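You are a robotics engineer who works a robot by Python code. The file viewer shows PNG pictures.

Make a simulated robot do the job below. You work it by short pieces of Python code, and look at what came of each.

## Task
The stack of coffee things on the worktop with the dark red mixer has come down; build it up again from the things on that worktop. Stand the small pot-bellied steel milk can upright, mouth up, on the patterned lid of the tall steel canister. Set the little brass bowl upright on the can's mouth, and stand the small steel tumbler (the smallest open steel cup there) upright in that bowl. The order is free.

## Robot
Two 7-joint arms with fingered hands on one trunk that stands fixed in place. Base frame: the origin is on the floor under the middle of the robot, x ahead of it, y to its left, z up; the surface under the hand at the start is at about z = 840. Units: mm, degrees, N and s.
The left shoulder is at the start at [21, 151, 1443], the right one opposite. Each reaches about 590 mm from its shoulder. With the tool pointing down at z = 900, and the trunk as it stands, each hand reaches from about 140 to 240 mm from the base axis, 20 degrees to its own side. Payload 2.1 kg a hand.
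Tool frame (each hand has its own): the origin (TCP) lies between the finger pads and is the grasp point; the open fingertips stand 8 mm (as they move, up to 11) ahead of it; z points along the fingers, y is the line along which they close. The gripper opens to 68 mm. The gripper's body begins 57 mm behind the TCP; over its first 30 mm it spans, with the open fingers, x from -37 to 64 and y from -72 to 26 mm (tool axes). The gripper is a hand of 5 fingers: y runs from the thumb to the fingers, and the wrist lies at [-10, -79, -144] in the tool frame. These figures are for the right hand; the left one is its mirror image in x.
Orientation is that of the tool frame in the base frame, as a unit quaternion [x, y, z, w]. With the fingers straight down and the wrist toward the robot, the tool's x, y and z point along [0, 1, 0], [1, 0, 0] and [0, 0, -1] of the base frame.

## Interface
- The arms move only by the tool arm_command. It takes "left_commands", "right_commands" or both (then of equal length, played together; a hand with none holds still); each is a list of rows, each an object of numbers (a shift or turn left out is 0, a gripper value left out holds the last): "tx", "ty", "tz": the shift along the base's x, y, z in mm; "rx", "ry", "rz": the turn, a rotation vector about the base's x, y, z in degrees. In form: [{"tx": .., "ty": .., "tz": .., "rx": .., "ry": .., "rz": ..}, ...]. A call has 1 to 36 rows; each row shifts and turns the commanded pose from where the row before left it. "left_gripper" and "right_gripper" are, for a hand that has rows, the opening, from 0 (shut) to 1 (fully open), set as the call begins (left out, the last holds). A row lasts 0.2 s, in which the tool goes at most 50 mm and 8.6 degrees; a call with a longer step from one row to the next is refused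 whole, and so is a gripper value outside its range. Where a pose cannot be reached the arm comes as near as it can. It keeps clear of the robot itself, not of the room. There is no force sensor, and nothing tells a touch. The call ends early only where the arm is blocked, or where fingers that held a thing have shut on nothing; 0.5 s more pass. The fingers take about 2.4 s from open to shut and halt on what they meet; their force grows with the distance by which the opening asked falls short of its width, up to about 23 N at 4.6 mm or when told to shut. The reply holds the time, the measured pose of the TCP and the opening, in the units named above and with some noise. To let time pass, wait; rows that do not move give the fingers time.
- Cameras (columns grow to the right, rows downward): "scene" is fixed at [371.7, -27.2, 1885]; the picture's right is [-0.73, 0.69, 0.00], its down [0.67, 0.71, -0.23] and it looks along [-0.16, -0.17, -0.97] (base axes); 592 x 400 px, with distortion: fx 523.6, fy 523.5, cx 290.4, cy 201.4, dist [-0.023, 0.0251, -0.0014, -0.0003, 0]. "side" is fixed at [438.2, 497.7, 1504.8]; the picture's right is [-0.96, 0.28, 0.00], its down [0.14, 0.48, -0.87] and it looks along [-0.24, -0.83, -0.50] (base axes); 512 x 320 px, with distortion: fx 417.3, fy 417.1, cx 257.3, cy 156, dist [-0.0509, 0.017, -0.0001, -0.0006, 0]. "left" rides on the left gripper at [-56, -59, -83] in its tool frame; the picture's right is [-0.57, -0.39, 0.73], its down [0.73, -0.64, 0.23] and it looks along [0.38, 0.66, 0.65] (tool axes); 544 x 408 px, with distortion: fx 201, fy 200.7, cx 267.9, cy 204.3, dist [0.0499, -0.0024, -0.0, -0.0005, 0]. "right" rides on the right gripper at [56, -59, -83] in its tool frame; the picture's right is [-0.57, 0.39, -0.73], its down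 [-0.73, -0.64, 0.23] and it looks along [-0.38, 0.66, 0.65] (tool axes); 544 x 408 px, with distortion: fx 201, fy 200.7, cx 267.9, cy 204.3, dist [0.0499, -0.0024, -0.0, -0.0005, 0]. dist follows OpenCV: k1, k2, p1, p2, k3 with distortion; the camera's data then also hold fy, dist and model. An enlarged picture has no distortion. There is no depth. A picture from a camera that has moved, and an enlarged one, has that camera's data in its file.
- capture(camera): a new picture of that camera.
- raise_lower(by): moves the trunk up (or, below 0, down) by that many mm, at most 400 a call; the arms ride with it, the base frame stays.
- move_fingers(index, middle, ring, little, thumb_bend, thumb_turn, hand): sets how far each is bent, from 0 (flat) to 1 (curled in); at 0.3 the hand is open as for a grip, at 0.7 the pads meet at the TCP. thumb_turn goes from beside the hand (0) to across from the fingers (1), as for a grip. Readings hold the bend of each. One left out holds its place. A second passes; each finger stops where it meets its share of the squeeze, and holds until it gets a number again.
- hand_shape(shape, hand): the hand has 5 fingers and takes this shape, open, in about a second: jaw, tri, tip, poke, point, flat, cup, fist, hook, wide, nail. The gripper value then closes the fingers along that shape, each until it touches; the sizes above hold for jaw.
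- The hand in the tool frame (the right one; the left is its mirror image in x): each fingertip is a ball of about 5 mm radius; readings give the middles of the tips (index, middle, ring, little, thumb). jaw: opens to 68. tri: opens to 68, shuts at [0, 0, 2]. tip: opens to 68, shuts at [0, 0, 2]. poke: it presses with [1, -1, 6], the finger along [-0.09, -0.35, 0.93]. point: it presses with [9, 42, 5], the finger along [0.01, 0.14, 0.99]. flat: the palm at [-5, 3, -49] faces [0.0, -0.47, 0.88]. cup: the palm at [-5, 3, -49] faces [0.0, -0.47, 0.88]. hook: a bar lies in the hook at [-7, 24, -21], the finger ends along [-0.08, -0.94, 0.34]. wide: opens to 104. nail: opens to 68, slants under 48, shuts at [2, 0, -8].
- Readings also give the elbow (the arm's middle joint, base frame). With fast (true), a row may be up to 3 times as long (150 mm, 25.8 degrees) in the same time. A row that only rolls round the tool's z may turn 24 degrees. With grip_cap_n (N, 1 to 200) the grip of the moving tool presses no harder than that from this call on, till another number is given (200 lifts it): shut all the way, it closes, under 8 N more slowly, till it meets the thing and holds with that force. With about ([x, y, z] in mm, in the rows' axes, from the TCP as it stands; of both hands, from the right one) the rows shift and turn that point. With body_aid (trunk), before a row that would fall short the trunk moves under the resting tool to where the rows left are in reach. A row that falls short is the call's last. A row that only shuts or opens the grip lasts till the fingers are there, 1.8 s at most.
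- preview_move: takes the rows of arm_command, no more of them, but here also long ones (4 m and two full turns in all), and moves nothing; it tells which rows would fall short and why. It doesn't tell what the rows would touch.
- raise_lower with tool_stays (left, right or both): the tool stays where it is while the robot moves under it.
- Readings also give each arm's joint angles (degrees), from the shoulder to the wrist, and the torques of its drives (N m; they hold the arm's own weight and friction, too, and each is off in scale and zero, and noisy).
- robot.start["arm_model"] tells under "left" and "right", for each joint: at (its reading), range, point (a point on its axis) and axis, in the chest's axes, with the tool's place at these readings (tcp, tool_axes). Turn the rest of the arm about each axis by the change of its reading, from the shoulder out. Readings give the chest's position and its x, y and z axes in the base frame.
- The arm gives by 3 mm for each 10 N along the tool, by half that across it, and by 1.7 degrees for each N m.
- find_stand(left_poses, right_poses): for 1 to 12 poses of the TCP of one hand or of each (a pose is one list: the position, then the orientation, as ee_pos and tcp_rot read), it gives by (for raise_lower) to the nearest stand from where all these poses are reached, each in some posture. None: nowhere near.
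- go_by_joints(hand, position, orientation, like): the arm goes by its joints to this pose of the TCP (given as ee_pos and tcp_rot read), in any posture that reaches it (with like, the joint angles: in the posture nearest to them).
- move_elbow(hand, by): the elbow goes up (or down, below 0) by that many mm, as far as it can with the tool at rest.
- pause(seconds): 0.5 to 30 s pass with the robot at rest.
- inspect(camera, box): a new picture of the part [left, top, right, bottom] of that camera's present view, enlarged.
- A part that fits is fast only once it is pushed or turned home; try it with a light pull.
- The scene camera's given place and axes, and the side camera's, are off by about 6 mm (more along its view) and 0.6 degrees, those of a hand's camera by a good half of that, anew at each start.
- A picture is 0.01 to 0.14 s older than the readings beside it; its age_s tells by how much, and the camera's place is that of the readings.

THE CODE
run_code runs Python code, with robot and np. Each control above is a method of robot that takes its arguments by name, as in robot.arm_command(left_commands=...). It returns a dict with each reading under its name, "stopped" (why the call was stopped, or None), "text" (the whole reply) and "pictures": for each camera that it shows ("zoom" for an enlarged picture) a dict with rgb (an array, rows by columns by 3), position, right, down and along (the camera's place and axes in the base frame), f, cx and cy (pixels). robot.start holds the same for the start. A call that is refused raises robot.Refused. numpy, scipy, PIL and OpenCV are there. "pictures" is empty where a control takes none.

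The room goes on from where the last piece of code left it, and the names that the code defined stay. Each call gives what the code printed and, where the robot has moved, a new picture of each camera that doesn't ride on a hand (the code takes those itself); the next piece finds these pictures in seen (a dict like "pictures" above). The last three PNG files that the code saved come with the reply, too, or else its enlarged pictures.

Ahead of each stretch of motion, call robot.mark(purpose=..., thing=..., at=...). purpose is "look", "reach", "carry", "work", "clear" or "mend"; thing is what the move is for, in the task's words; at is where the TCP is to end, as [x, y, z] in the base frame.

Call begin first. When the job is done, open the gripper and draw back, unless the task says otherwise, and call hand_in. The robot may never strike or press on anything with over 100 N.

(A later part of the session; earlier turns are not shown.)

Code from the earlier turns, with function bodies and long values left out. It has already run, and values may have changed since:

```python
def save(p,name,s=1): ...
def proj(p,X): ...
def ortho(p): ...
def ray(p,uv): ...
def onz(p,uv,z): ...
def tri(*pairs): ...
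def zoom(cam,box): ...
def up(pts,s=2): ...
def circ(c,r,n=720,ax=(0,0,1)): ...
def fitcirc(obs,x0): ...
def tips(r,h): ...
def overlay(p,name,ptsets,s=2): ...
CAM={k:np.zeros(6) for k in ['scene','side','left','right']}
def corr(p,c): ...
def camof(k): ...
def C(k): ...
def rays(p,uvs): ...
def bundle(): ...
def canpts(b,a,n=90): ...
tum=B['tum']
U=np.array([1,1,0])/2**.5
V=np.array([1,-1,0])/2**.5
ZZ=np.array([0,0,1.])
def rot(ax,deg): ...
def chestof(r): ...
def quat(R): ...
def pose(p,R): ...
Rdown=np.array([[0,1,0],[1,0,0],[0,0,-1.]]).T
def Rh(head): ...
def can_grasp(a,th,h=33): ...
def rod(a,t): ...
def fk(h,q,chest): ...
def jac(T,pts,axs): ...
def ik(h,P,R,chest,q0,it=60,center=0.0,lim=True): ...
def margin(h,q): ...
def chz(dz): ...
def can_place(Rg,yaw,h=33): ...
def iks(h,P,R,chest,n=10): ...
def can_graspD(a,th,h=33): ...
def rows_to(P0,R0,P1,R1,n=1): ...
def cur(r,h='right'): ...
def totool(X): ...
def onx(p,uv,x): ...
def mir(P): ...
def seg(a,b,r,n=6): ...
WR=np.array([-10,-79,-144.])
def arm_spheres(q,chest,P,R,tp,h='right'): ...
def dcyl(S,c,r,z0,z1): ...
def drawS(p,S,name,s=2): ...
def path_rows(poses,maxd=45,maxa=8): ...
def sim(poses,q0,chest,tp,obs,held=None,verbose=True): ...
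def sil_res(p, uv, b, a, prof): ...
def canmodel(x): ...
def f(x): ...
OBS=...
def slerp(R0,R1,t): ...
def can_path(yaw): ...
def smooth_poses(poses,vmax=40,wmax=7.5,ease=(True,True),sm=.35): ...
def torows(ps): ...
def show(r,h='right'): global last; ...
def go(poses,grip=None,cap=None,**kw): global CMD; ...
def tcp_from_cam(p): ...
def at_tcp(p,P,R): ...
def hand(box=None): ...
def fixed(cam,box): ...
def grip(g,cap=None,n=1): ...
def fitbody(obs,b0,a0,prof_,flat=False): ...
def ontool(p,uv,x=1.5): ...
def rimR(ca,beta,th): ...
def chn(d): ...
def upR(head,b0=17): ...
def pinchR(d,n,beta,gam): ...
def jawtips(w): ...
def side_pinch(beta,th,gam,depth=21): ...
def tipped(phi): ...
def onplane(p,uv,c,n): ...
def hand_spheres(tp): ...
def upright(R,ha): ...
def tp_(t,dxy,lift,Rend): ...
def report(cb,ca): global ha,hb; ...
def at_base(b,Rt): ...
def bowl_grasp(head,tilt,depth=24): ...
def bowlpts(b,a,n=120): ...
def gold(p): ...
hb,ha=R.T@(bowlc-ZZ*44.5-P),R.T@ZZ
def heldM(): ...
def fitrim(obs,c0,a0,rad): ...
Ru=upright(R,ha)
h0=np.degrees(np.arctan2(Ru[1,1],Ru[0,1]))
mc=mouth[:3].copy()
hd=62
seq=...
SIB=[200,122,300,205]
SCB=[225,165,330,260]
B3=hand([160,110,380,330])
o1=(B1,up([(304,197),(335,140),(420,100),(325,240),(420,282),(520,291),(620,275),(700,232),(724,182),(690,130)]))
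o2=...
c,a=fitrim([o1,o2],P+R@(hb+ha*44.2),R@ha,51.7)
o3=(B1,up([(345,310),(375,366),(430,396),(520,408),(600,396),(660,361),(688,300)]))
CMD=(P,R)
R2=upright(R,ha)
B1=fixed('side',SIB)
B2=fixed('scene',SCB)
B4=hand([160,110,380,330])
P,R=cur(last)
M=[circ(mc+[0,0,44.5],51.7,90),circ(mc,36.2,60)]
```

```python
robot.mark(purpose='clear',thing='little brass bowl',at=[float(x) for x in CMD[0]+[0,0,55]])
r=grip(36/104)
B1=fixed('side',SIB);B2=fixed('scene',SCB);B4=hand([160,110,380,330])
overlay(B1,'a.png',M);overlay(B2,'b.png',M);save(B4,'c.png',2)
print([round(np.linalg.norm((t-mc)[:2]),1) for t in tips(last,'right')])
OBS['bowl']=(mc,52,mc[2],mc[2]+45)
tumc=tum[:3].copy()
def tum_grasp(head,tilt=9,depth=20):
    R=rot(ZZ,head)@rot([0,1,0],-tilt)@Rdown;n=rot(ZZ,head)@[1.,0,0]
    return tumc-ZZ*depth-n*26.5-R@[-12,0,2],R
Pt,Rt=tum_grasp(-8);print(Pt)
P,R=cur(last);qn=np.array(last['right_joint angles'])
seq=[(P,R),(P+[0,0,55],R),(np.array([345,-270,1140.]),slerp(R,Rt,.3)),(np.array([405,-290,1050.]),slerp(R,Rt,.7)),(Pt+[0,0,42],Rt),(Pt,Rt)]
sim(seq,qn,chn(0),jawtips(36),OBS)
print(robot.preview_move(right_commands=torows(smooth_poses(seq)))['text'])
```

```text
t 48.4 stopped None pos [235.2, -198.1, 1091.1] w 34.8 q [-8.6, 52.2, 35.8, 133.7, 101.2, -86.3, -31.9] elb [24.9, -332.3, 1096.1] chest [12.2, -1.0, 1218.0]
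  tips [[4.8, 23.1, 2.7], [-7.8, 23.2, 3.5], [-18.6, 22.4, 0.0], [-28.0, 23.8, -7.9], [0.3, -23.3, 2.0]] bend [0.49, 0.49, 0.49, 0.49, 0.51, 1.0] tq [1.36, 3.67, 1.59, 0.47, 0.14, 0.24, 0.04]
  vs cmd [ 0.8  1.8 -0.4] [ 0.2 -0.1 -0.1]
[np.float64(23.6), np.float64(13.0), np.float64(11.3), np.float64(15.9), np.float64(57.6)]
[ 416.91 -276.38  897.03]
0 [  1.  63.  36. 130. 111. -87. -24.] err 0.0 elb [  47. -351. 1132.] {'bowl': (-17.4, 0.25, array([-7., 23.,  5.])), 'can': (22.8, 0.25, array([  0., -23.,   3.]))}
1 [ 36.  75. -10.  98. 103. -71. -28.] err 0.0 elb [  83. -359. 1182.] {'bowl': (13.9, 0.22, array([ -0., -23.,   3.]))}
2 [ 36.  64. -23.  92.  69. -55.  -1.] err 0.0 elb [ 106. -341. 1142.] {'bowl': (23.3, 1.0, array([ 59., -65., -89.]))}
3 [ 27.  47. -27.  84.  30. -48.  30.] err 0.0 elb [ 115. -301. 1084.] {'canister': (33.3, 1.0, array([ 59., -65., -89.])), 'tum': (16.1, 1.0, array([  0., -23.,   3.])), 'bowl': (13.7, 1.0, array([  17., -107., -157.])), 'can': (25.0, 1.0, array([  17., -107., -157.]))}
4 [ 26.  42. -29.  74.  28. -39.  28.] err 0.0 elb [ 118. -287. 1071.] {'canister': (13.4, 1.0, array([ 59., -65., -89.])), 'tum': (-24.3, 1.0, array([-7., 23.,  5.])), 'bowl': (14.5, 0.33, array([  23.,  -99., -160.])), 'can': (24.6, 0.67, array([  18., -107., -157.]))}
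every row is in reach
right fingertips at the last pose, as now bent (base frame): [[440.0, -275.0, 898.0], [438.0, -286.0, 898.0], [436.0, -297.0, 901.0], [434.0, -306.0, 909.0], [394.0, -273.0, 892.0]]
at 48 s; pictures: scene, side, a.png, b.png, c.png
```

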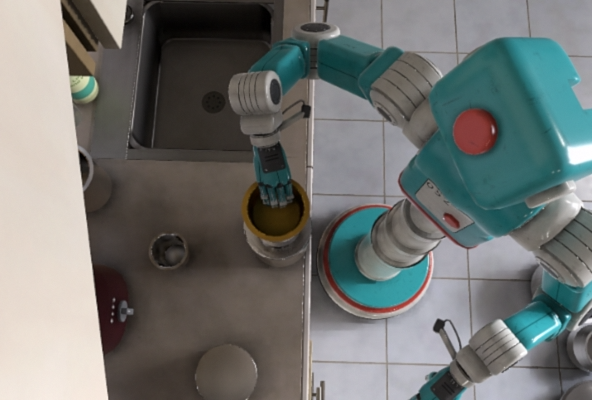

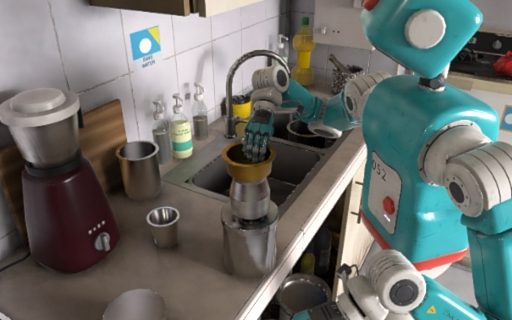

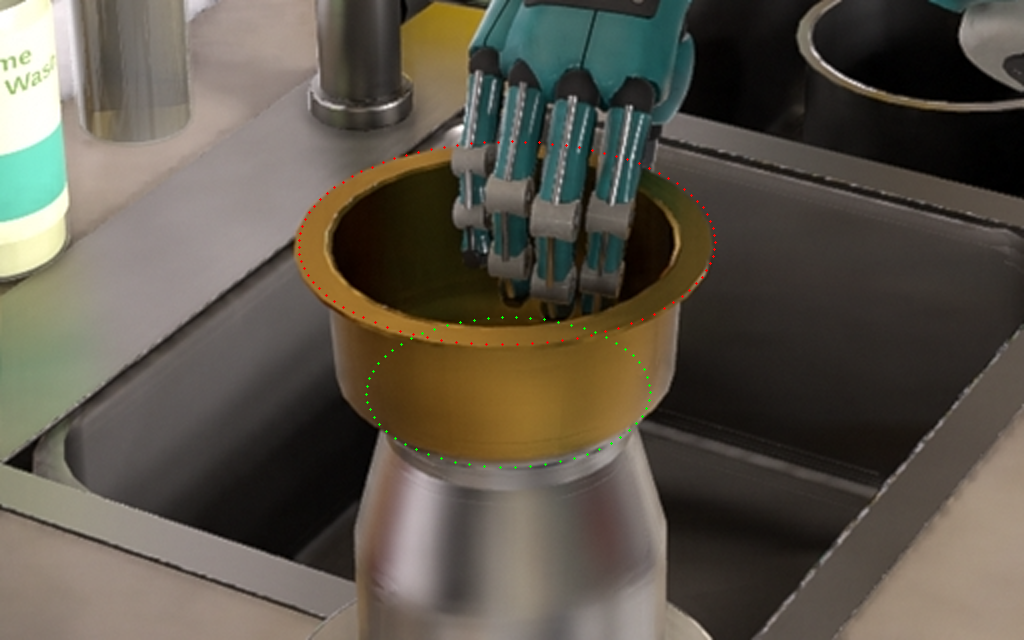

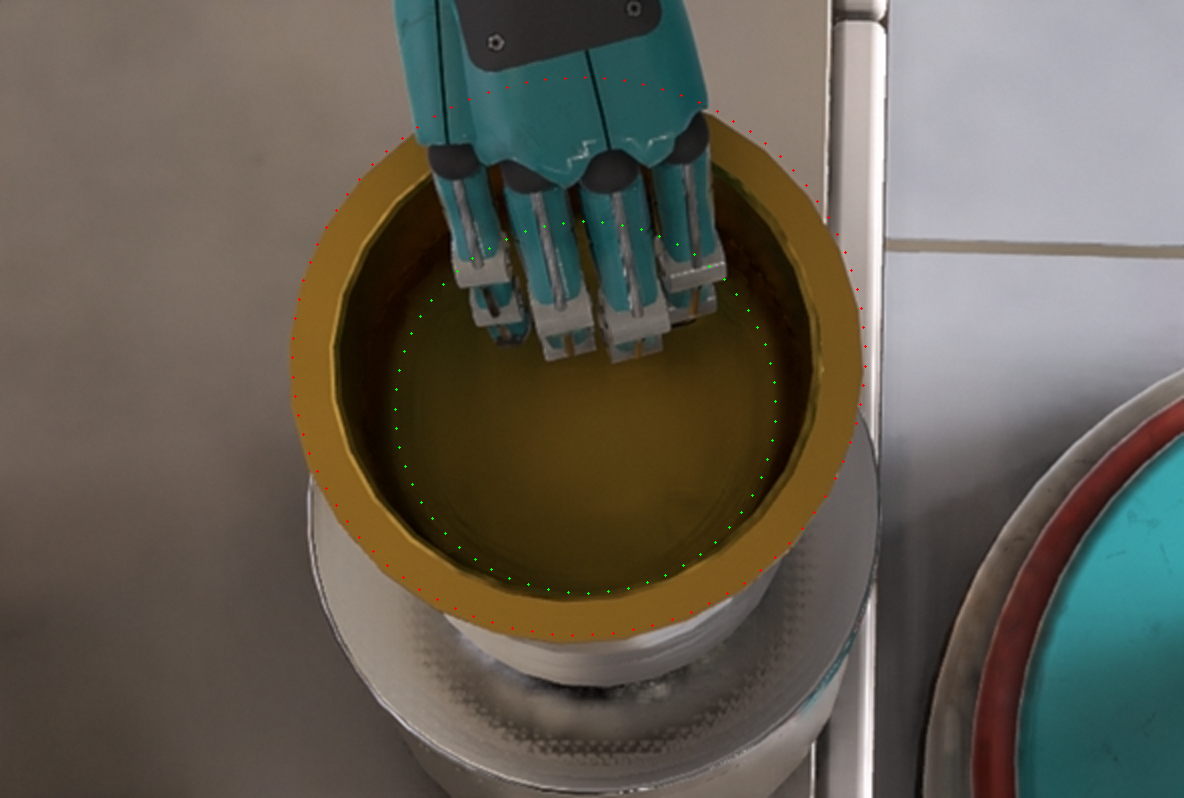

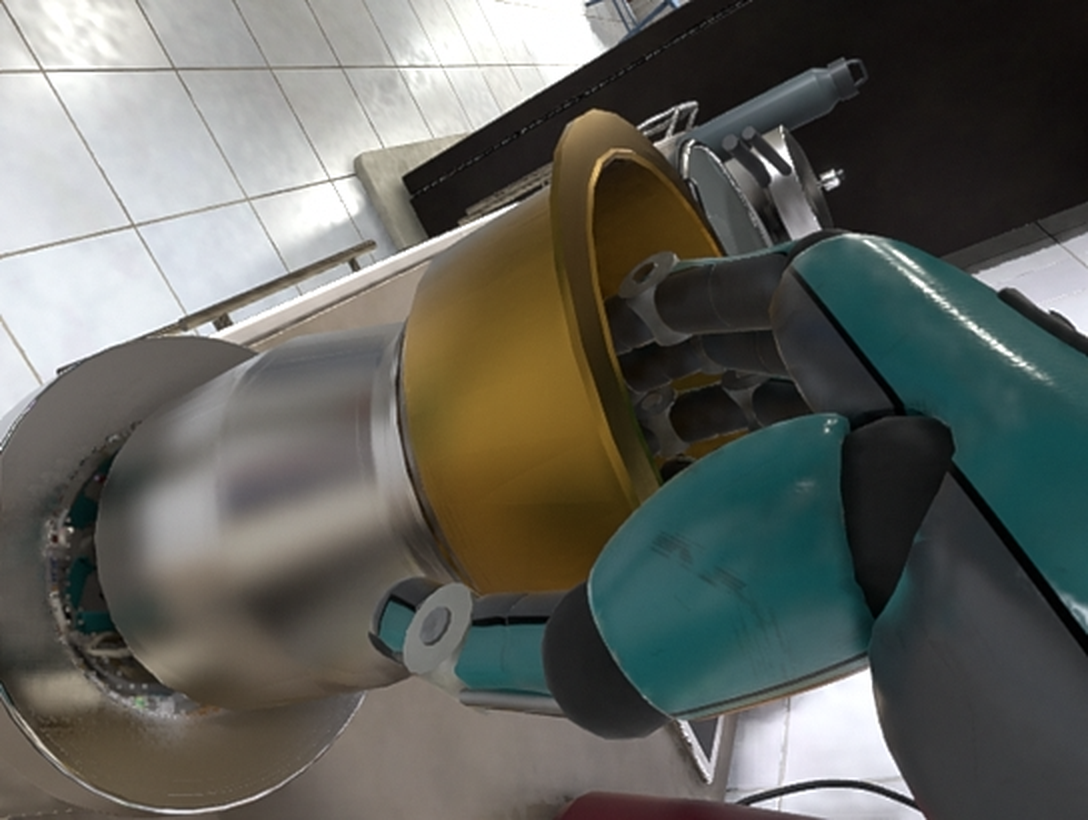

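```python
Pt,Rt=tum_grasp(20);print(Pt)
th=tips(last,'right')[4]-mc;th[2]=0;th/=np.linalg.norm(th)
P,R=CMD
seq=[(P,R),(P+th*7+[0,0,8],R),(P+th*9+[0,0,58],R),(np.array([330,-275,1143.]),slerp(R,Rt,.3)),(np.array([400,-295,1050.]),slerp(R,Rt,.7)),(Pt+[0,0,42],Rt),(Pt,Rt)]
sim(seq,qn,chn(0),jawtips(36),OBS)
pv=robot.preview_move(right_commands=torows(smooth_poses(seq)))['text'];print(pv)
if pv.startswith('every'):
    go(seq[1:3],vmax=18,ease=(True,False))
    robot.mark(purpose='reach',thing='small steel tumbler',at=[float(x) for x in Pt])
    r=go(seq[3:6],grip=30/104,vmax=38)
def tumpts(b,a,n=90): return np.vstack([circ(b+a*3,26.5,n,a),circ(b+a*75.3,36.9,n,a)])
M=[tumpts(tumc-ZZ*75.3,ZZ),circ(mc+[0,0,44.5],51.7,90),tips(last,'right')]
B1=fixed('side',[125,135,295,255]);B2=fixed('scene',[135,170,320,280]);B3=hand([170,130,360,330])
overlay(B1,'a.png',M);overlay(B2,'b.png',M);overlay(B3,'c.png',M)
```

```text
[ 412.49 -289.89  897.03]
0 [ -9.  53.  39. 132. 104. -89. -33.] err 0.0 elb [  26. -333. 1097.] {'bowl': (-22.9, 1.0, array([-7., 23.,  4.])), 'can': (22.1, 1.0, array([-7., 23.,  4.]))}
1 [ -1.  63.  41. 130. 113. -89. -25.] err 0.0 elb [  43. -351. 1131.] {'bowl': (-10.4, 0.25, array([-7., 23.,  4.])), 'can': (34.2, 0.25, array([  0., -23.,   3.]))}
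2 [ 36.  78. -11.  95. 111. -75. -39.] err 0.0 elb [  79. -362. 1189.] {'bowl': (21.4, 0.11, array([ -0., -23.,   3.]))}
3 [ 41.  61. -23.  78.  90. -63. -36.] err 0.0 elb [ 119. -336. 1143.] {}
4 [ 32.  51. -28.  68.  78. -43. -31.] err 0.0 elb [ 122. -310. 1100.] {'canister': (41.5, 1.0, array([ 59., -65., -89.])), 'tum': (16.1, 1.0, array([  0., -23.,   3.])), 'bowl': (41.5, 0.5, array([ 59., -65., -89.]))}
5 [ 32.  44. -27.  56.  82. -39. -44.] err 0.0 elb [ 131. -292. 1085.] {'canister': (26.0, 1.0, array([ 59., -65., -89.])), 'tum': (-24.3, 1.0, array([-7., 23.,  5.]))}
every row is in reach
right fingertips at the last pose, as now bent (base frame): [[433.0, -275.0, 898.0], [437.0, -286.0, 898.0], [440.0, -296.0, 901.0], [443.0, -306.0, 909.0], [391.0, -295.0, 892.0]]
5 rows
t 49.8 stopped None pos [228.4, -204.4, 1151.4] w 34.8 q [-0.8, 62.4, 41.6, 131.5, 113.2, -89.4, -23.1] elb [45.0, -350.8, 1130.2] chest [12.0, -0.5, 1217.4]
  tips [[4.8, 23.1, 2.7], [-7.8, 23.2, 3.5], [-18.6, 22.4, 0.0], [-28.0, 23.8, -7.9], [0.3, -23.3, 2.0]] bend [0.49, 0.49, 0.49, 0.49, 0.51, 1.0] tq [1.45, 3.61, 1.72, 0.2, 0.12, 0.24, 0.03]
  vs cmd [0.4 1.9 1.9] [ 0.2 -0.1 -0.1]
12 rows
t 52.7 stopped None pos [411.8, -289.0, 940.6] w 30.2 q [29.4, 50.2, -24.0, 71.3, 74.8, -44.3, -29.4] elb [117.0, -311.6, 1099.4] chest [13.5, 0.0, 1218.2]
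  tips [[4.2, 19.2, 1.4], [-7.8, 20.6, 2.5], [-18.3, 20.1, 0.1], [-27.6, 20.1, -7.8], [-0.9, -19.0, 1.6]] bend [0.53, 0.52, 0.53, 0.52, 0.52, 1.0] tq [4.16, 3.59, 1.76, 1.38, 0.03, 0.17, 0.05]
  vs cmd [-0.7  0.9  1.6] [ 0.1 -0.1  0.3]
at 53 s; pictures: scene, side, a.png, b.png, c.png
```

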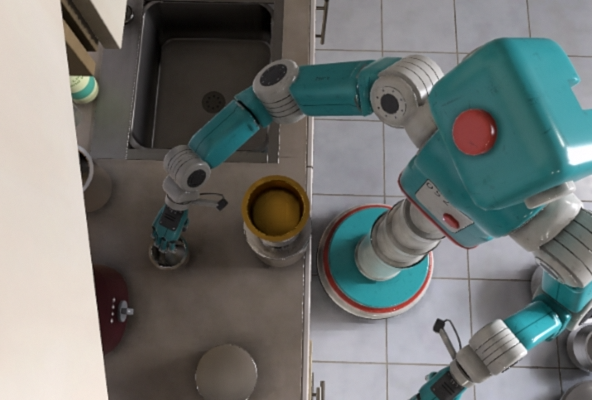

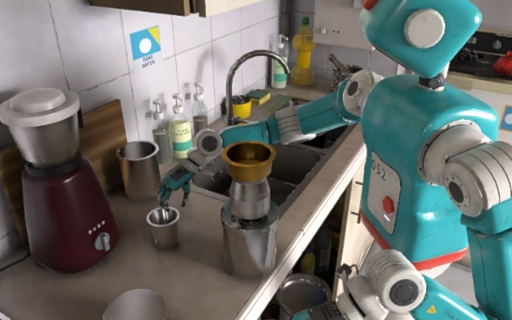

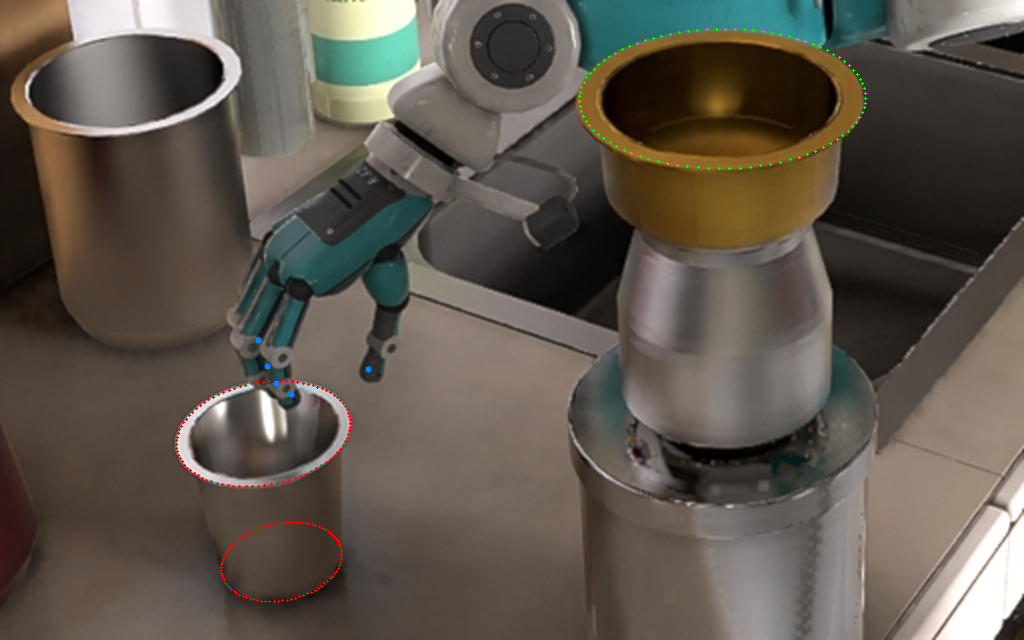

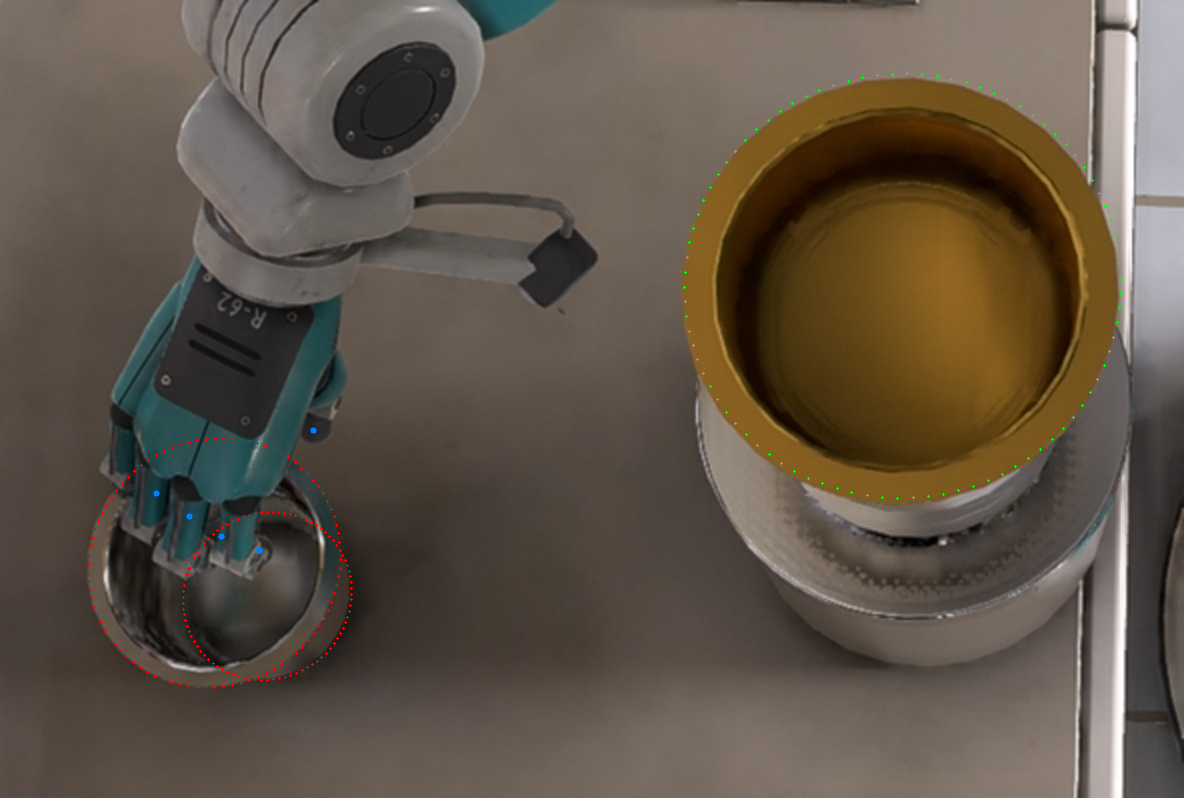

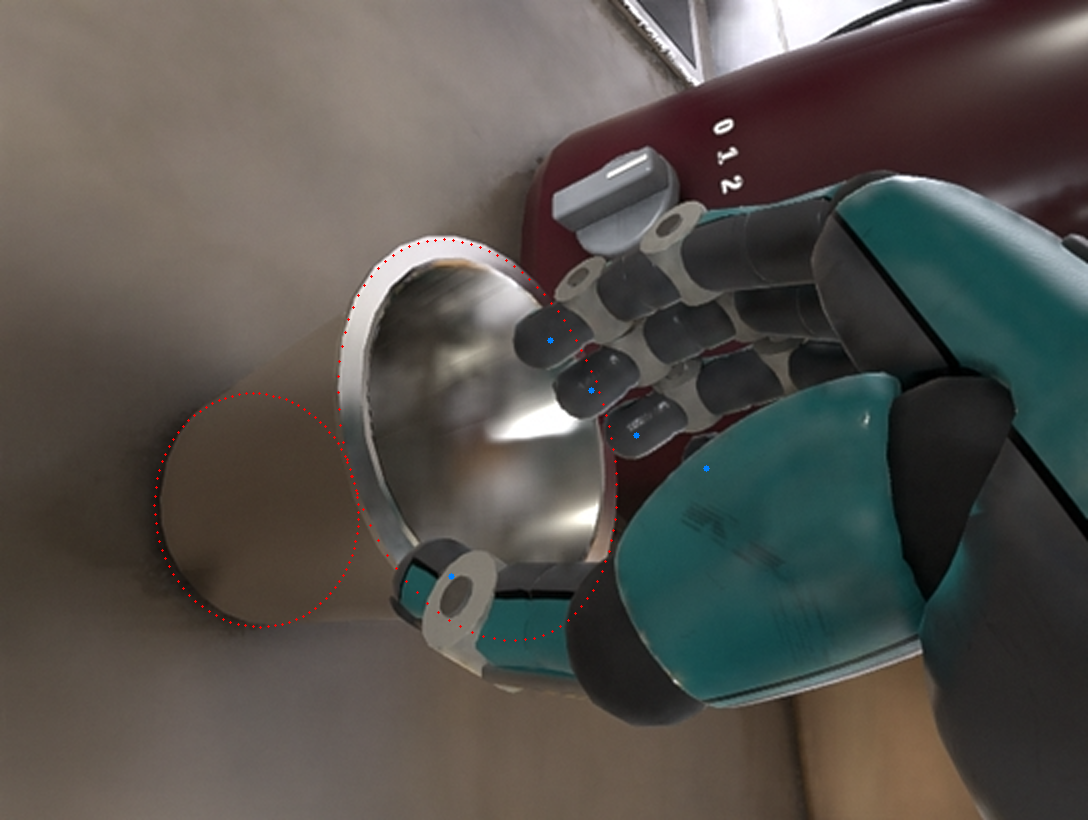

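```python
bt=fitcirc([(B1,up([(577,101),(865,98),(720,30),(720,170),(620,50),(822,50),(620,150),(822,148)])),(B2,up([(683,290),(1118,285),(905,78),(900,503),(748,138),(1055,138),(745,438),(1052,440)]))],[266,-176,1117,51.7]);print(bt);bt=bt[0]
r=go([(Pt,Rt)],vmax=16)
B0=hand([140,110,380,350]);P,R=cur(last)
overlay(B0,'z.png',[tumpts(tumc-ZZ*75.3,ZZ)])
hb,ha=R.T@(tumc-ZZ*75.3-P),R.T@ZZ
def heldM():
    P,R=cur(last);return [tumpts(P+R@hb,R@ha),circ(bt[:3],51.7,90),tips(last,'right')]
if r['stopped'] is None and np.linalg.norm(P-Pt)<4:
    r=grip(0.0)
    robot.mark(purpose='carry',thing='small steel tumbler',at=[243.,-194.,1133.])
    if r['stopped'] is None: r=go([(CMD[0]+[0,0,22],CMD[1])],vmax=10)
B1=fixed('side',[125,180,215,252]);B2=fixed('scene',[120,205,220,280]);B3=hand([140,110,380,350])
overlay(B1,'a.png',heldM());overlay(B2,'b.png',heldM());overlay(B3,'c.png',heldM())
```

```text
(array([ 266.2 , -176.51, 1117.13,   51.75]), array([-0.1,  0.6, -0.1,  0.2,  0.3, -0.1, -0.2, -0.1, -0. , -0.2, -0.3,  0.3,  0.2, -0. , -0.2, -0.2]))
5 rows
t 54.2 stopped None pos [413.5, -288.9, 896.6] w 30.2 q [29.8, 43.4, -24.1, 59.3, 78.4, -39.9, -41.8] elb [126.8, -291.8, 1082.2] chest [13.5, 0.1, 1218.2]
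  tips [[4.2, 19.2, 1.4], [-7.8, 20.6, 2.5], [-18.3, 20.1, 0.1], [-27.6, 20.1, -7.8], [-0.9, -19.0, 1.6]] bend [0.53, 0.52, 0.53, 0.52, 0.52, 1.0] tq [4.54, 2.93, 1.42, 1.09, 0.14, 0.13, -0.01]
  vs cmd [ 1.   1.  -0.4] [0.1 0.  0.3]
t 55.9 stopped None pos [413.7, -288.9, 896.8] w 1.1 q [29.8, 43.4, -24.1, 59.3, 78.4, -40.0, -41.7] elb [126.8, -291.8, 1082.2] chest [13.6, 0.1, 1218.1]
  tips [[2.5, 5.7, 2.7], [-7.2, -0.3, 1.5], [-18.3, 0.2, 0.8], [-27.8, 2.3, -7.8], [2.1, -4.1, 1.4]] bend [0.69, 0.72, 0.71, 0.71, 0.69, 1.0] tq [4.22, 2.83, 1.47, 1.08, 0.11, 0.23, 0.03]
  vs cmd [ 1.2  1.  -0.2] [ 0.  -0.1  0.3]
5 rows
t 57.4 stopped None pos [412.3, -286.8, 920.0] w 0.0 q [29.2, 47.1, -24.1, 66.7, 75.4, -42.2, -33.8] elb [120.3, -304.6, 1089.5] chest [13.6, 0.0, 1218.1]
  tips [[2.5, 5.7, 2.7], [-6.9, -3.3, -0.2], [-17.4, -4.8, -0.9], [-26.1, -0.6, -9.1], [6.1, -1.0, 0.2]] bend [0.69, 0.74, 0.73, 0.73, 0.7, 0.97] tq [4.59, 3.39, 1.99, 1.13, 0.18, 0.31, -0.02]
  vs cmd [-0.2  3.1  1. ] [0.1 0.  0.3]
at 57 s; pictures: scene, side, a.png, b.png, c.png
```

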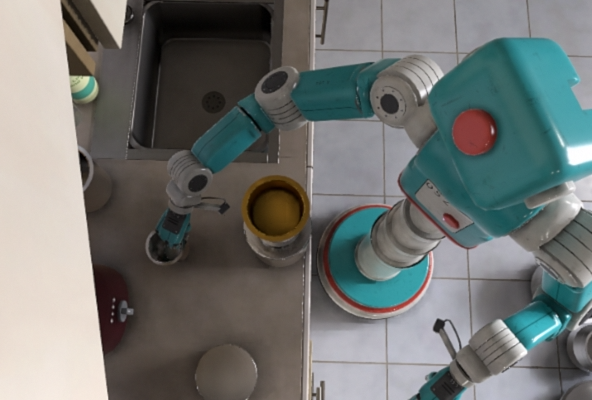

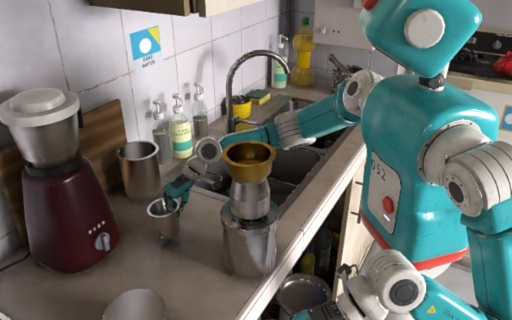

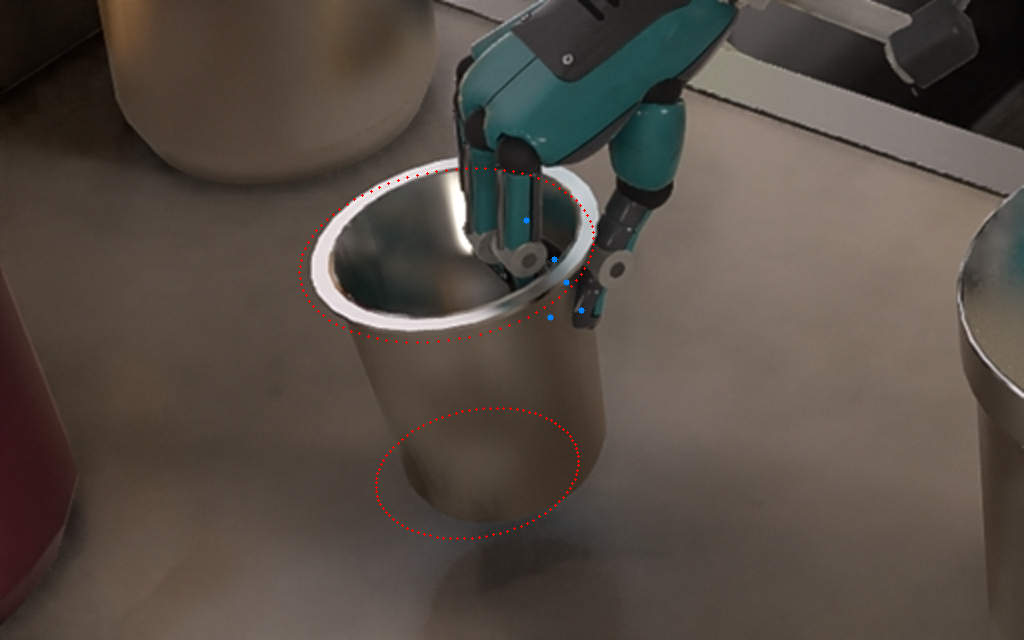

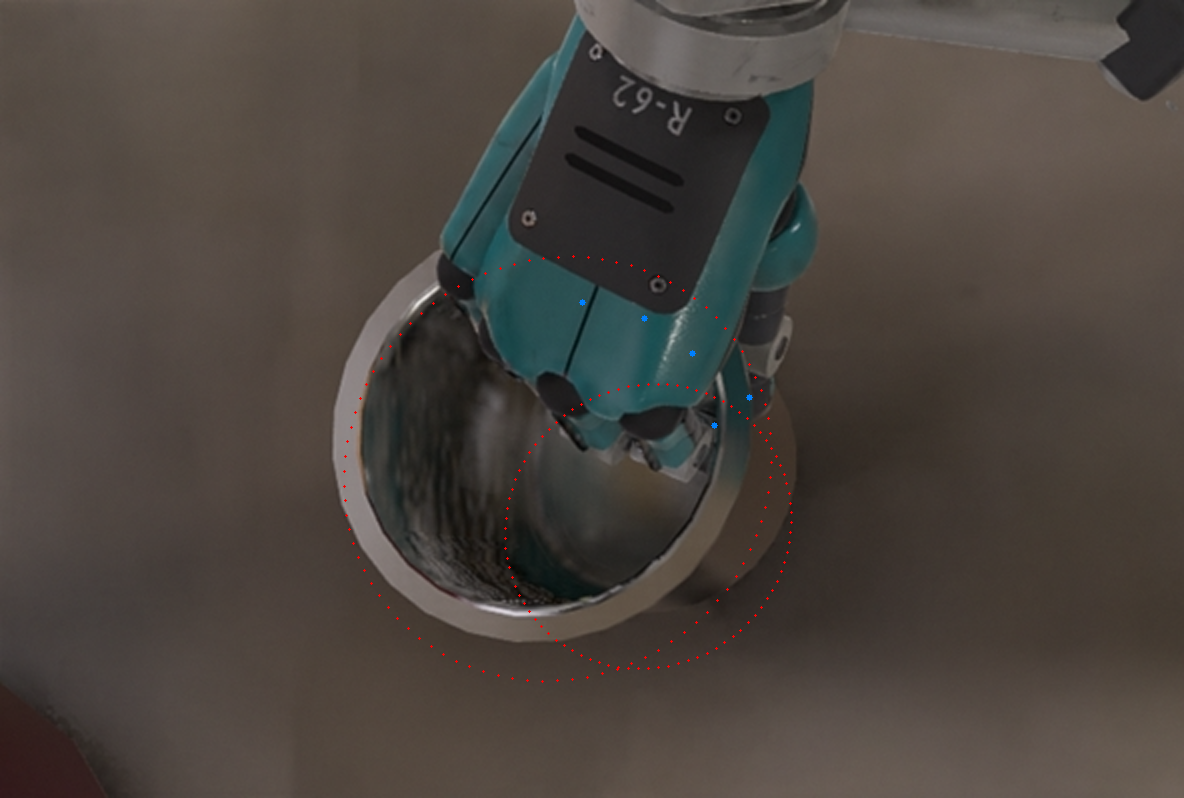

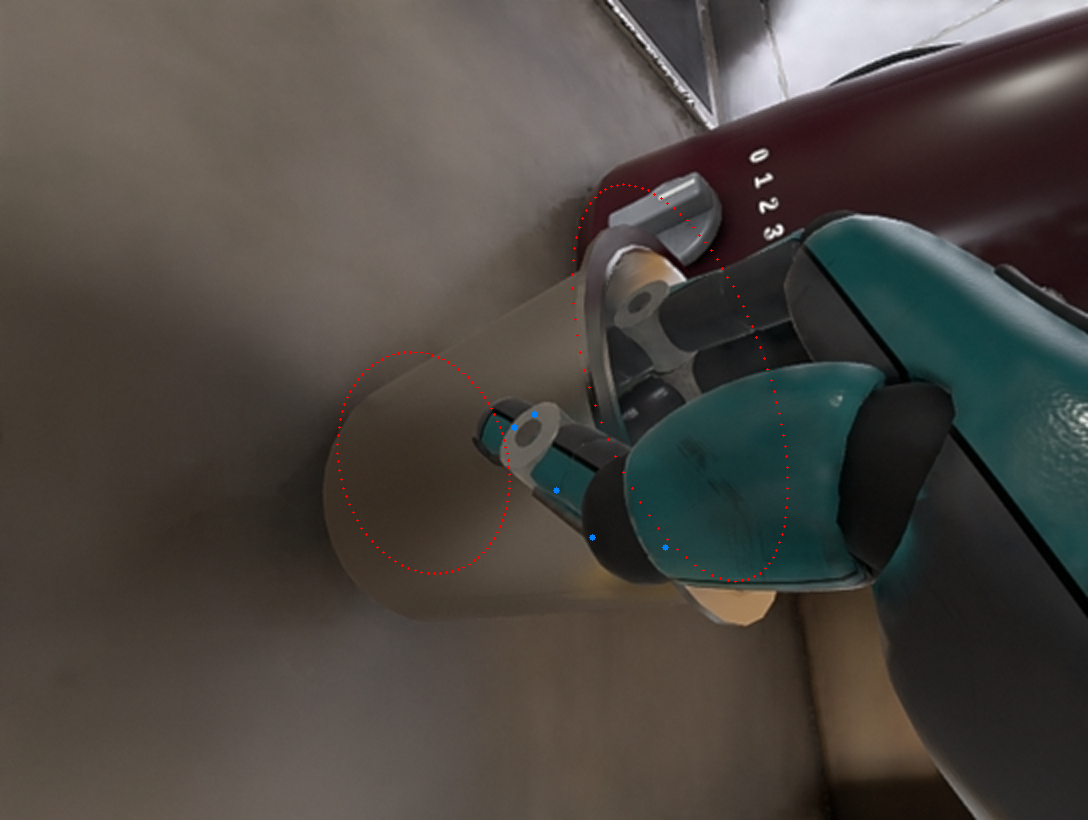

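```python
TPROF=[(0,23.5),(3,26.4),(72,32.5),(73.5,36.9),(75.3,36.9)]
P,R=cur(last)
o1=(B1,up([(310,272),(345,208),(430,163),(330,311),(375,385),(400,450),(430,503),(490,523),(560,503),(598,460),(605,400),(598,212)]))
o2=(B2,up([(333,440),(365,325),(420,267),(355,540),(430,616),(530,642),(620,620),(750,565),(797,460)]))
report(*fitbody([o1,o2],P+R@hb+[-6,-6,0],R@ha,TPROF))
r=robot.pause(seconds=0.8);show(r)
B4=hand([140,110,380,350]);B1=fixed('side',[125,180,215,252]);B2=fixed('scene',[120,205,220,280])
overlay(B1,'a.png',heldM());overlay(B2,'b.png',heldM());overlay(B4,'c.png',heldM())
```

```text
res [ 0.2 -0.1 -0.1 -0.5 -0.6 -0.1 -0.5  0.7  0.7 -0.8  0.1  0.1 -0.  -0.1 -0.8  0.6  0.4  0.1 -0.6 -0.1 -0.4  0.  -0. ]
base [ 431.06 -298.1   861.39] axis [0.1  0.01 1.  ] tilt 5.6 in tool [-17.23   4.35  59.99] [-0.03  0.25 -0.97]
   55.3 24.8   56.1 25.3   56.7 24.0   65.9 23.0   56.0 31.9
t 58.2 stopped None pos [412.3, -286.7, 920.0] w 0.0 q [29.2, 47.0, -24.1, 66.7, 75.4, -42.2, -33.8] elb [120.3, -304.6, 1089.5] chest [13.6, 0.0, 1218.1]
  tips [[3.6, 4.8, 3.7], [-6.9, -3.3, -0.2], [-17.4, -4.8, -0.9], [-26.1, -0.6, -9.1], [6.1, -1.0, 0.2]] bend [0.69, 0.73, 0.73, 0.73, 0.7, 0.96] tq [4.32, 3.47, 1.93, 1.23, 0.13, 0.28, 0.02]
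  vs cmd [-0.2  3.2  1. ] [0.1 0.  0.3]
at 58 s; pictures: scene, side, a.png, b.png, c.png
```

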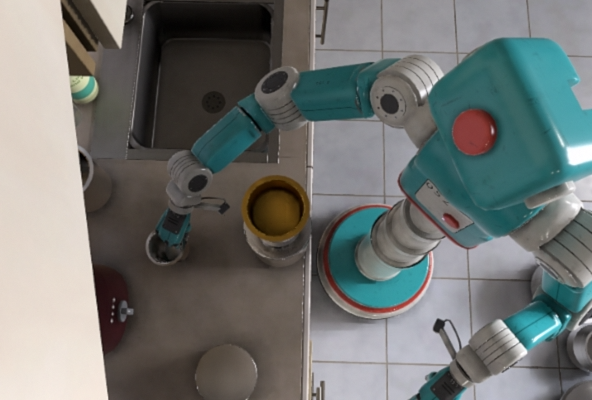

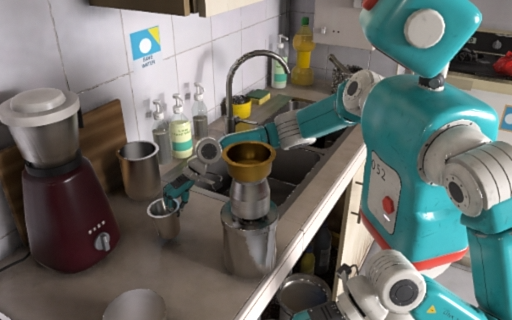

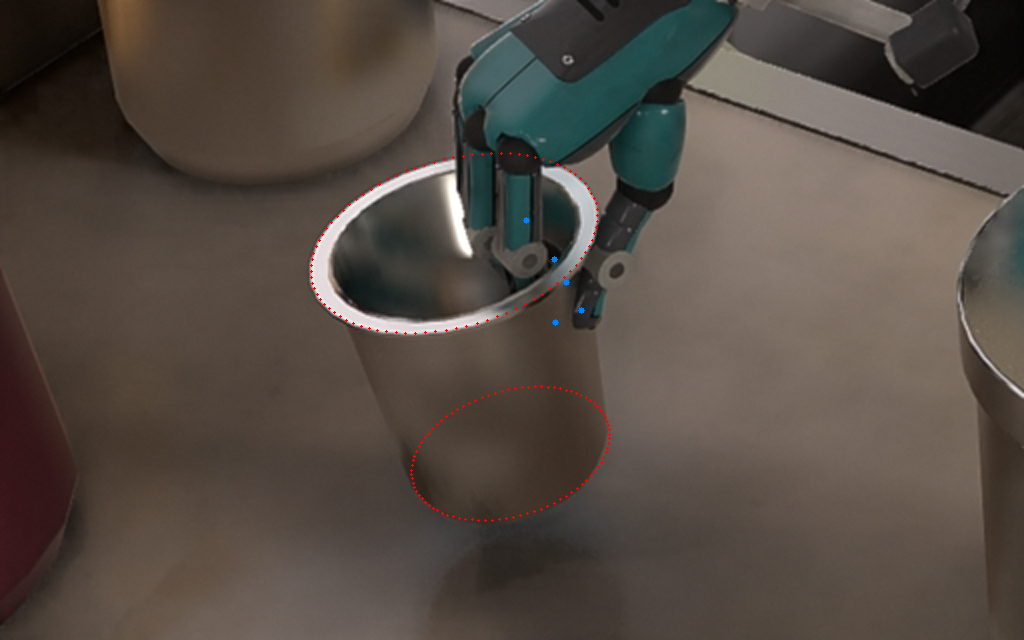

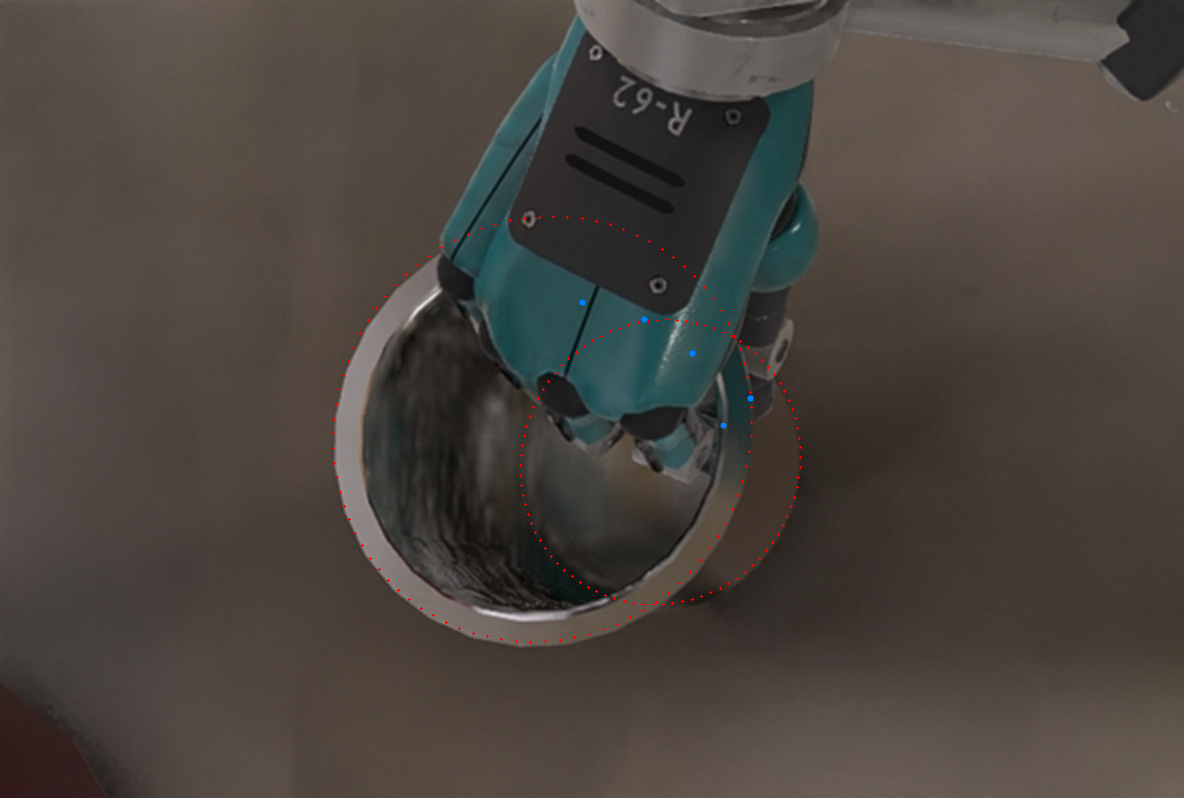

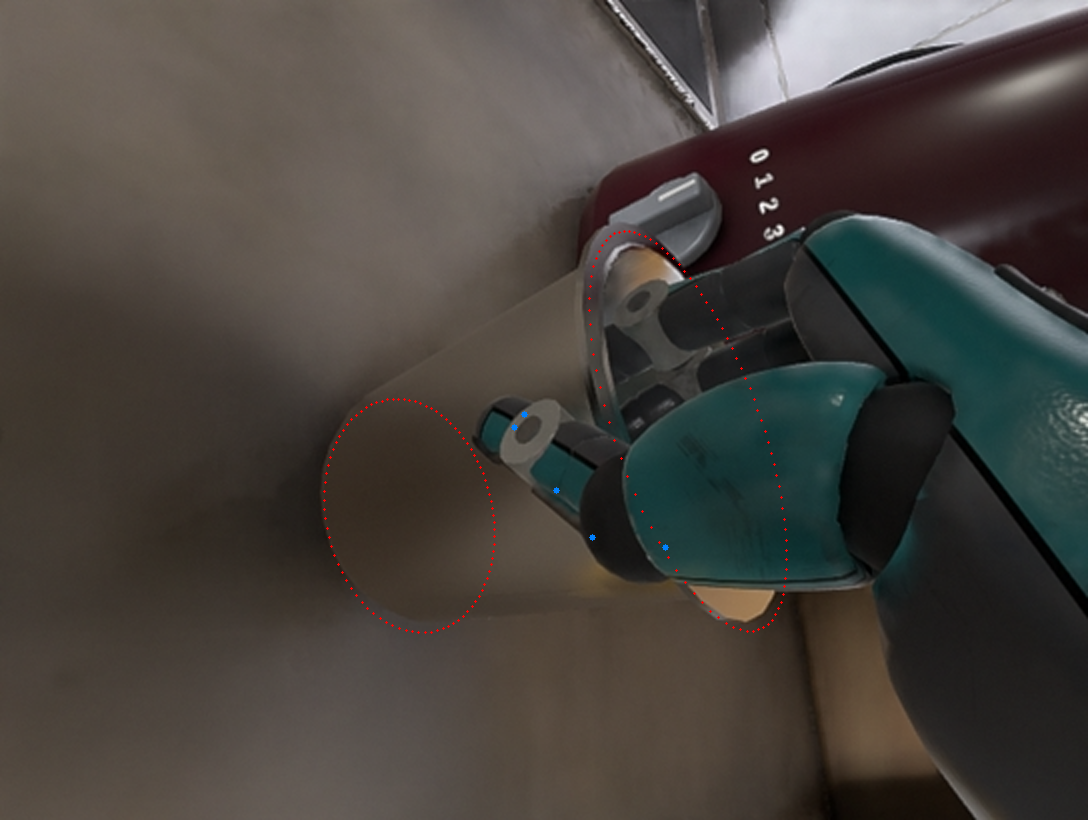

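```python
sc0=corr(robot.start['pictures']['scene'],CAM['scene'])
X,e=tri((C('si_cab'),up((705,78))),(sc0,(122,47)));print('cabinet corner',X,X@U,X@V,e)
print([ (onz(sc0,(88,200),z)@V).round() for z in (1250,1300,1400,1500)])
P,R=cur(last);qn=np.array(last['right_joint angles']);held=tumpts(hb,ha,36)
Ru=upright(R,ha);h0=np.degrees(np.arctan2(Ru[1,1],Ru[0,1]));print(h0)
floor=np.array([bt[0],bt[1],mc[2]+2.0]);OBS['bowl']=(bt,52,mc[2],bt[2])
for hd in [45,55,65]:
    R2=rot(ZZ,hd-h0)@Ru
    seq=[(P,R),at_base([425,-305,990],rot(ZZ,(hd-h0)*.4)@Ru),at_base([385,-280,1135],rot(ZZ,(hd-h0)*.75)@Ru),at_base([325,-225,1145],rot(ZZ,(hd-h0)*.95)@Ru),at_base(floor+[0,0,56],R2),at_base(floor,R2)]
    print(hd,robot.preview_move(right_commands=path_rows(seq,60,12))['text'].split('\n')[0])
    sim(seq,qn,chn(0),last['right_fingertips'],{k:OBS[k] for k in('canister','bowl','can','mixer')},held)
    print([(round((p_+R_@WR)@V),round((p_+R_@WR)[2])) for p_,R_ in seq])
```

```text
cabinet corner [ 298.11 -405.59 1329.27] -75.9955901470465 497.5923358550365 [2.244355992874767, 2.2443559928747625]
[np.float64(545.0), np.float64(525.0), np.float64(484.0), np.float64(443.0)]
20.59502979091435
45 right hand would fall short: row 11 (row 11: joint 4 at its end (1 is at the shoulder); short by 17.0 mm and 0.0 degrees; the last pose is in reach with the trunk moved by -50.0 mm; with body_aid the robot looks for a place from which the rows are in reach)
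0 [ 32.  62. -16.  82.  90. -57. -36.] err 0.0 elb [ 106. -338. 1135.] {'canister': (36.8, 0.11, array([ 59., -65., -89.])), 'bowl': (41.1, 0.56, array([ 59., -65., -89.])), 'can': (44.3, 0.11, array([ 59., -65., -89.]))}
1 [ 56.  69. -15.  91.  97. -83. -24.] err 0.0 elb [ 114. -349. 1187.] {}
2 [ 28.  83.   8. 115. 110. -73. -14.] err 0.0 elb [  63. -365. 1209.] {'bowl': (30.9, 1.0, array([ 9., 10., 58.]))}
3 [ 15.  69.  32. 139. 104. -84.   6.] err 0.0 elb [  66. -357. 1158.] {'bowl': (16.7, 1.0, array([-17., -21.,  51.]))}
4 [  2.  53.  35. 144.  92. -87.  -2.] err 1.1 elb [  50. -332. 1099.] {'bowl': (-19.0, 0.75, array([-17., -21.,  51.])), 'can': (5.0, 1.0, array([-17., -21.,  51.]))}
[(462, 1050), (471, 1167), (444, 1312), (373, 1322), (300, 1308), (300, 1252)]
55 every row is in reach
0 [ 35.  61. -16.  78.  93. -61. -43.] err 0.0 elb [ 111. -335. 1135.] {'canister': (37.3, 0.11, array([ 59., -65., -89.]))}
1 [ 61.  66. -16.  83. 100. -89. -34.] err 0.0 elb [ 125. -344. 1188.] {}
2 [ 42.  78.  -3. 108. 114. -81. -25.] err 0.0 elb [  80. -361. 1197.] {'bowl': (30.9, 1.0, array([ 8., 14., 59.]))}
3 [ 15.  70.  31. 132. 112. -84.  -8.] err 0.0 elb [  65. -358. 1161.] {'bowl': (16.7, 1.0, array([-17., -21.,  51.]))}
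4 [  2.  56.  34. 137. 101. -87. -14.] err 0.0 elb [  52. -336. 1106.] {'bowl': (-19.0, 0.75, array([-17., -21.,  51.])), 'can': (5.0, 1.0, array([-17., -21.,  51.]))}
[(462, 1050), (479, 1167), (461, 1312), (395, 1322), (323, 1308), (323, 1252)]
65 every row is in reach
0 [ 38.  59. -16.  73.  95. -65. -49.] err 0.0 elb [ 118. -332. 1135.] {'canister': (37.9, 0.11, array([ 59., -65., -89.]))}
1 [ 66.  62. -18.  75. 102. -96. -43.] err 0.0 elb [ 139. -338. 1191.] {}
2 [ 51.  72.  -8. 100. 116. -91. -33.] err 0.0 elb [ 101. -354. 1188.] {'bowl': (30.9, 1.0, array([ 6., 18., 60.]))}
3 [ 17.  72.  25. 126. 119. -84. -21.] err 0.0 elb [  67. -359. 1169.] {'bowl': (16.7, 1.0, array([-17., -21.,  51.]))}
4 [  5.  59.  30. 130. 108. -87. -26.] err 0.0 elb [  56. -342. 1116.] {'bowl': (-19.0, 0.75, array([-17., -21.,  51.])), 'can': (5.0, 1.0, array([-17., -21.,  51.]))}
[(462, 1050), (488, 1167), (478, 1312), (417, 1322), (346, 1308), (346, 1252)]
at 58 s; pictures: scene, side
```

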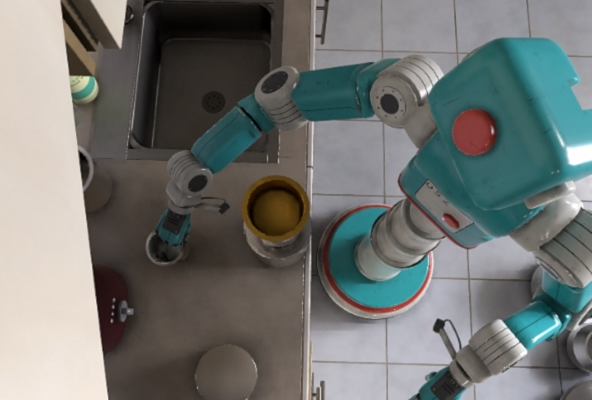

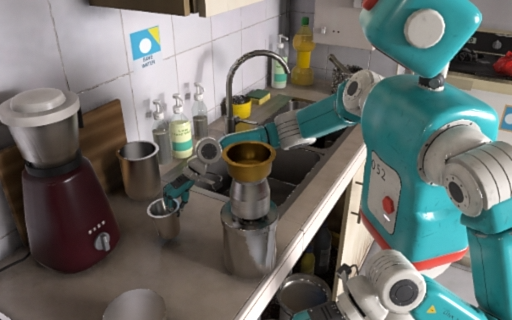

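```python
hd=58;R2=rot(ZZ,hd-h0)@Ru
seq=[(P,R),at_base([426,-303,990],rot(ZZ,(hd-h0)*.12)@Ru),at_base([405,-275,1075],rot(ZZ,(hd-h0)*.2)@Ru),at_base([372,-240,1138],rot(ZZ,(hd-h0)*.4)@Ru),at_base([320,-205,1141],rot(ZZ,(hd-h0)*.75)@Ru),at_base(floor+[0,0,56],R2),at_base(floor,R2)]
pv=robot.preview_move(right_commands=path_rows(seq,60,12))['text'];print(pv)
sim(seq,qn,chn(0),last['right_fingertips'],{k:OBS[k] for k in('canister','bowl','can','mixer')},held)
W=np.array([p_+R_@WR for p_,R_ in smooth_poses(seq,vmax=10)])
dc=(np.hypot(np.maximum(495-W@V,0),np.maximum(1325-W[:,2],0))-45).min();print('cabinet',dc)
if pv.startswith('every') and dc>30:
    robot.mark(purpose='carry',thing='small steel tumbler',at=[float(x) for x in seq[-1][0]])
    r=go(seq[1:-1],vmax=30)
    SIB=[195,90,305,190];SCB=[220,160,330,255]
    B1=fixed('side',SIB);B2=fixed('scene',SCB);B3=hand([60,110,380,380])
    overlay(B1,'a.png',heldM());overlay(B2,'b.png',heldM());overlay(B3,'c.png',heldM())
```

```text
every row is in reach
right fingertips at the last pose, as now bent (base frame): [[240.0, -176.0, 1129.0], [245.0, -189.0, 1131.0], [253.0, -196.0, 1132.0], [262.0, -199.0, 1141.0], [235.0, -180.0, 1131.0]]
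0 [ 30.  63. -16.  87.  84. -53. -25.] err 0.0 elb [ 101. -340. 1136.] {'canister': (36.0, 0.11, array([ 59., -65., -89.])), 'bowl': (34.7, 0.67, array([ 59., -65., -89.])), 'can': (43.3, 0.11, array([ 59., -65., -89.]))}
1 [ 40.  70. -14. 100.  86. -66. -13.] err 0.0 elb [ 100. -351. 1167.] {'bowl': (34.5, 0.14, array([ 59., -65., -89.]))}
2 [ 53.  70. -13. 106.  93. -79.  -8.] err 0.0 elb [ 107. -352. 1186.] {}
3 [ 36.  79.   2. 117. 110. -75. -14.] err 0.0 elb [  74. -363. 1198.] {'bowl': (26.1, 0.75, array([ 9.,  5., 56.]))}
4 [ 17.  69.  28. 130. 113. -85. -11.] err 0.0 elb [  68. -357. 1160.] {'bowl': (16.7, 1.0, array([-17., -21.,  51.]))}
5 [  4.  55.  33. 135. 103. -88. -18.] err 0.0 elb [  55. -336. 1106.] {'bowl': (-19.0, 0.75, array([-17., -21.,  51.])), 'can': (5.0, 1.0, array([-17., -21.,  51.]))}
cabinet 45.79119644241035
16 rows
t 61.9 stopped None pos [238.2, -180.0, 1187.5] w 0.0 q [18.3, 69.5, 27.1, 132.1, 113.2, -84.3, -9.3] elb [71.4, -357.5, 1158.9] chest [12.8, -1.8, 1218.0]
  tips [[2.9, 4.9, 2.7], [-6.1, -1.8, 0.7], [-17.2, -1.7, -0.9], [-27.8, 0.1, -7.8], [5.1, -2.2, 0.3]] bend [0.69, 0.73, 0.73, 0.72, 0.7, 0.97] tq [2.72, 4.31, 1.35, -0.62, 0.1, 0.46, -0.02]
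  vs cmd [-2.   2.6  0.1] [-0.1 -0.3  0.1]
at 62 s; pictures: scene, side, a.png, b.png, c.png
```

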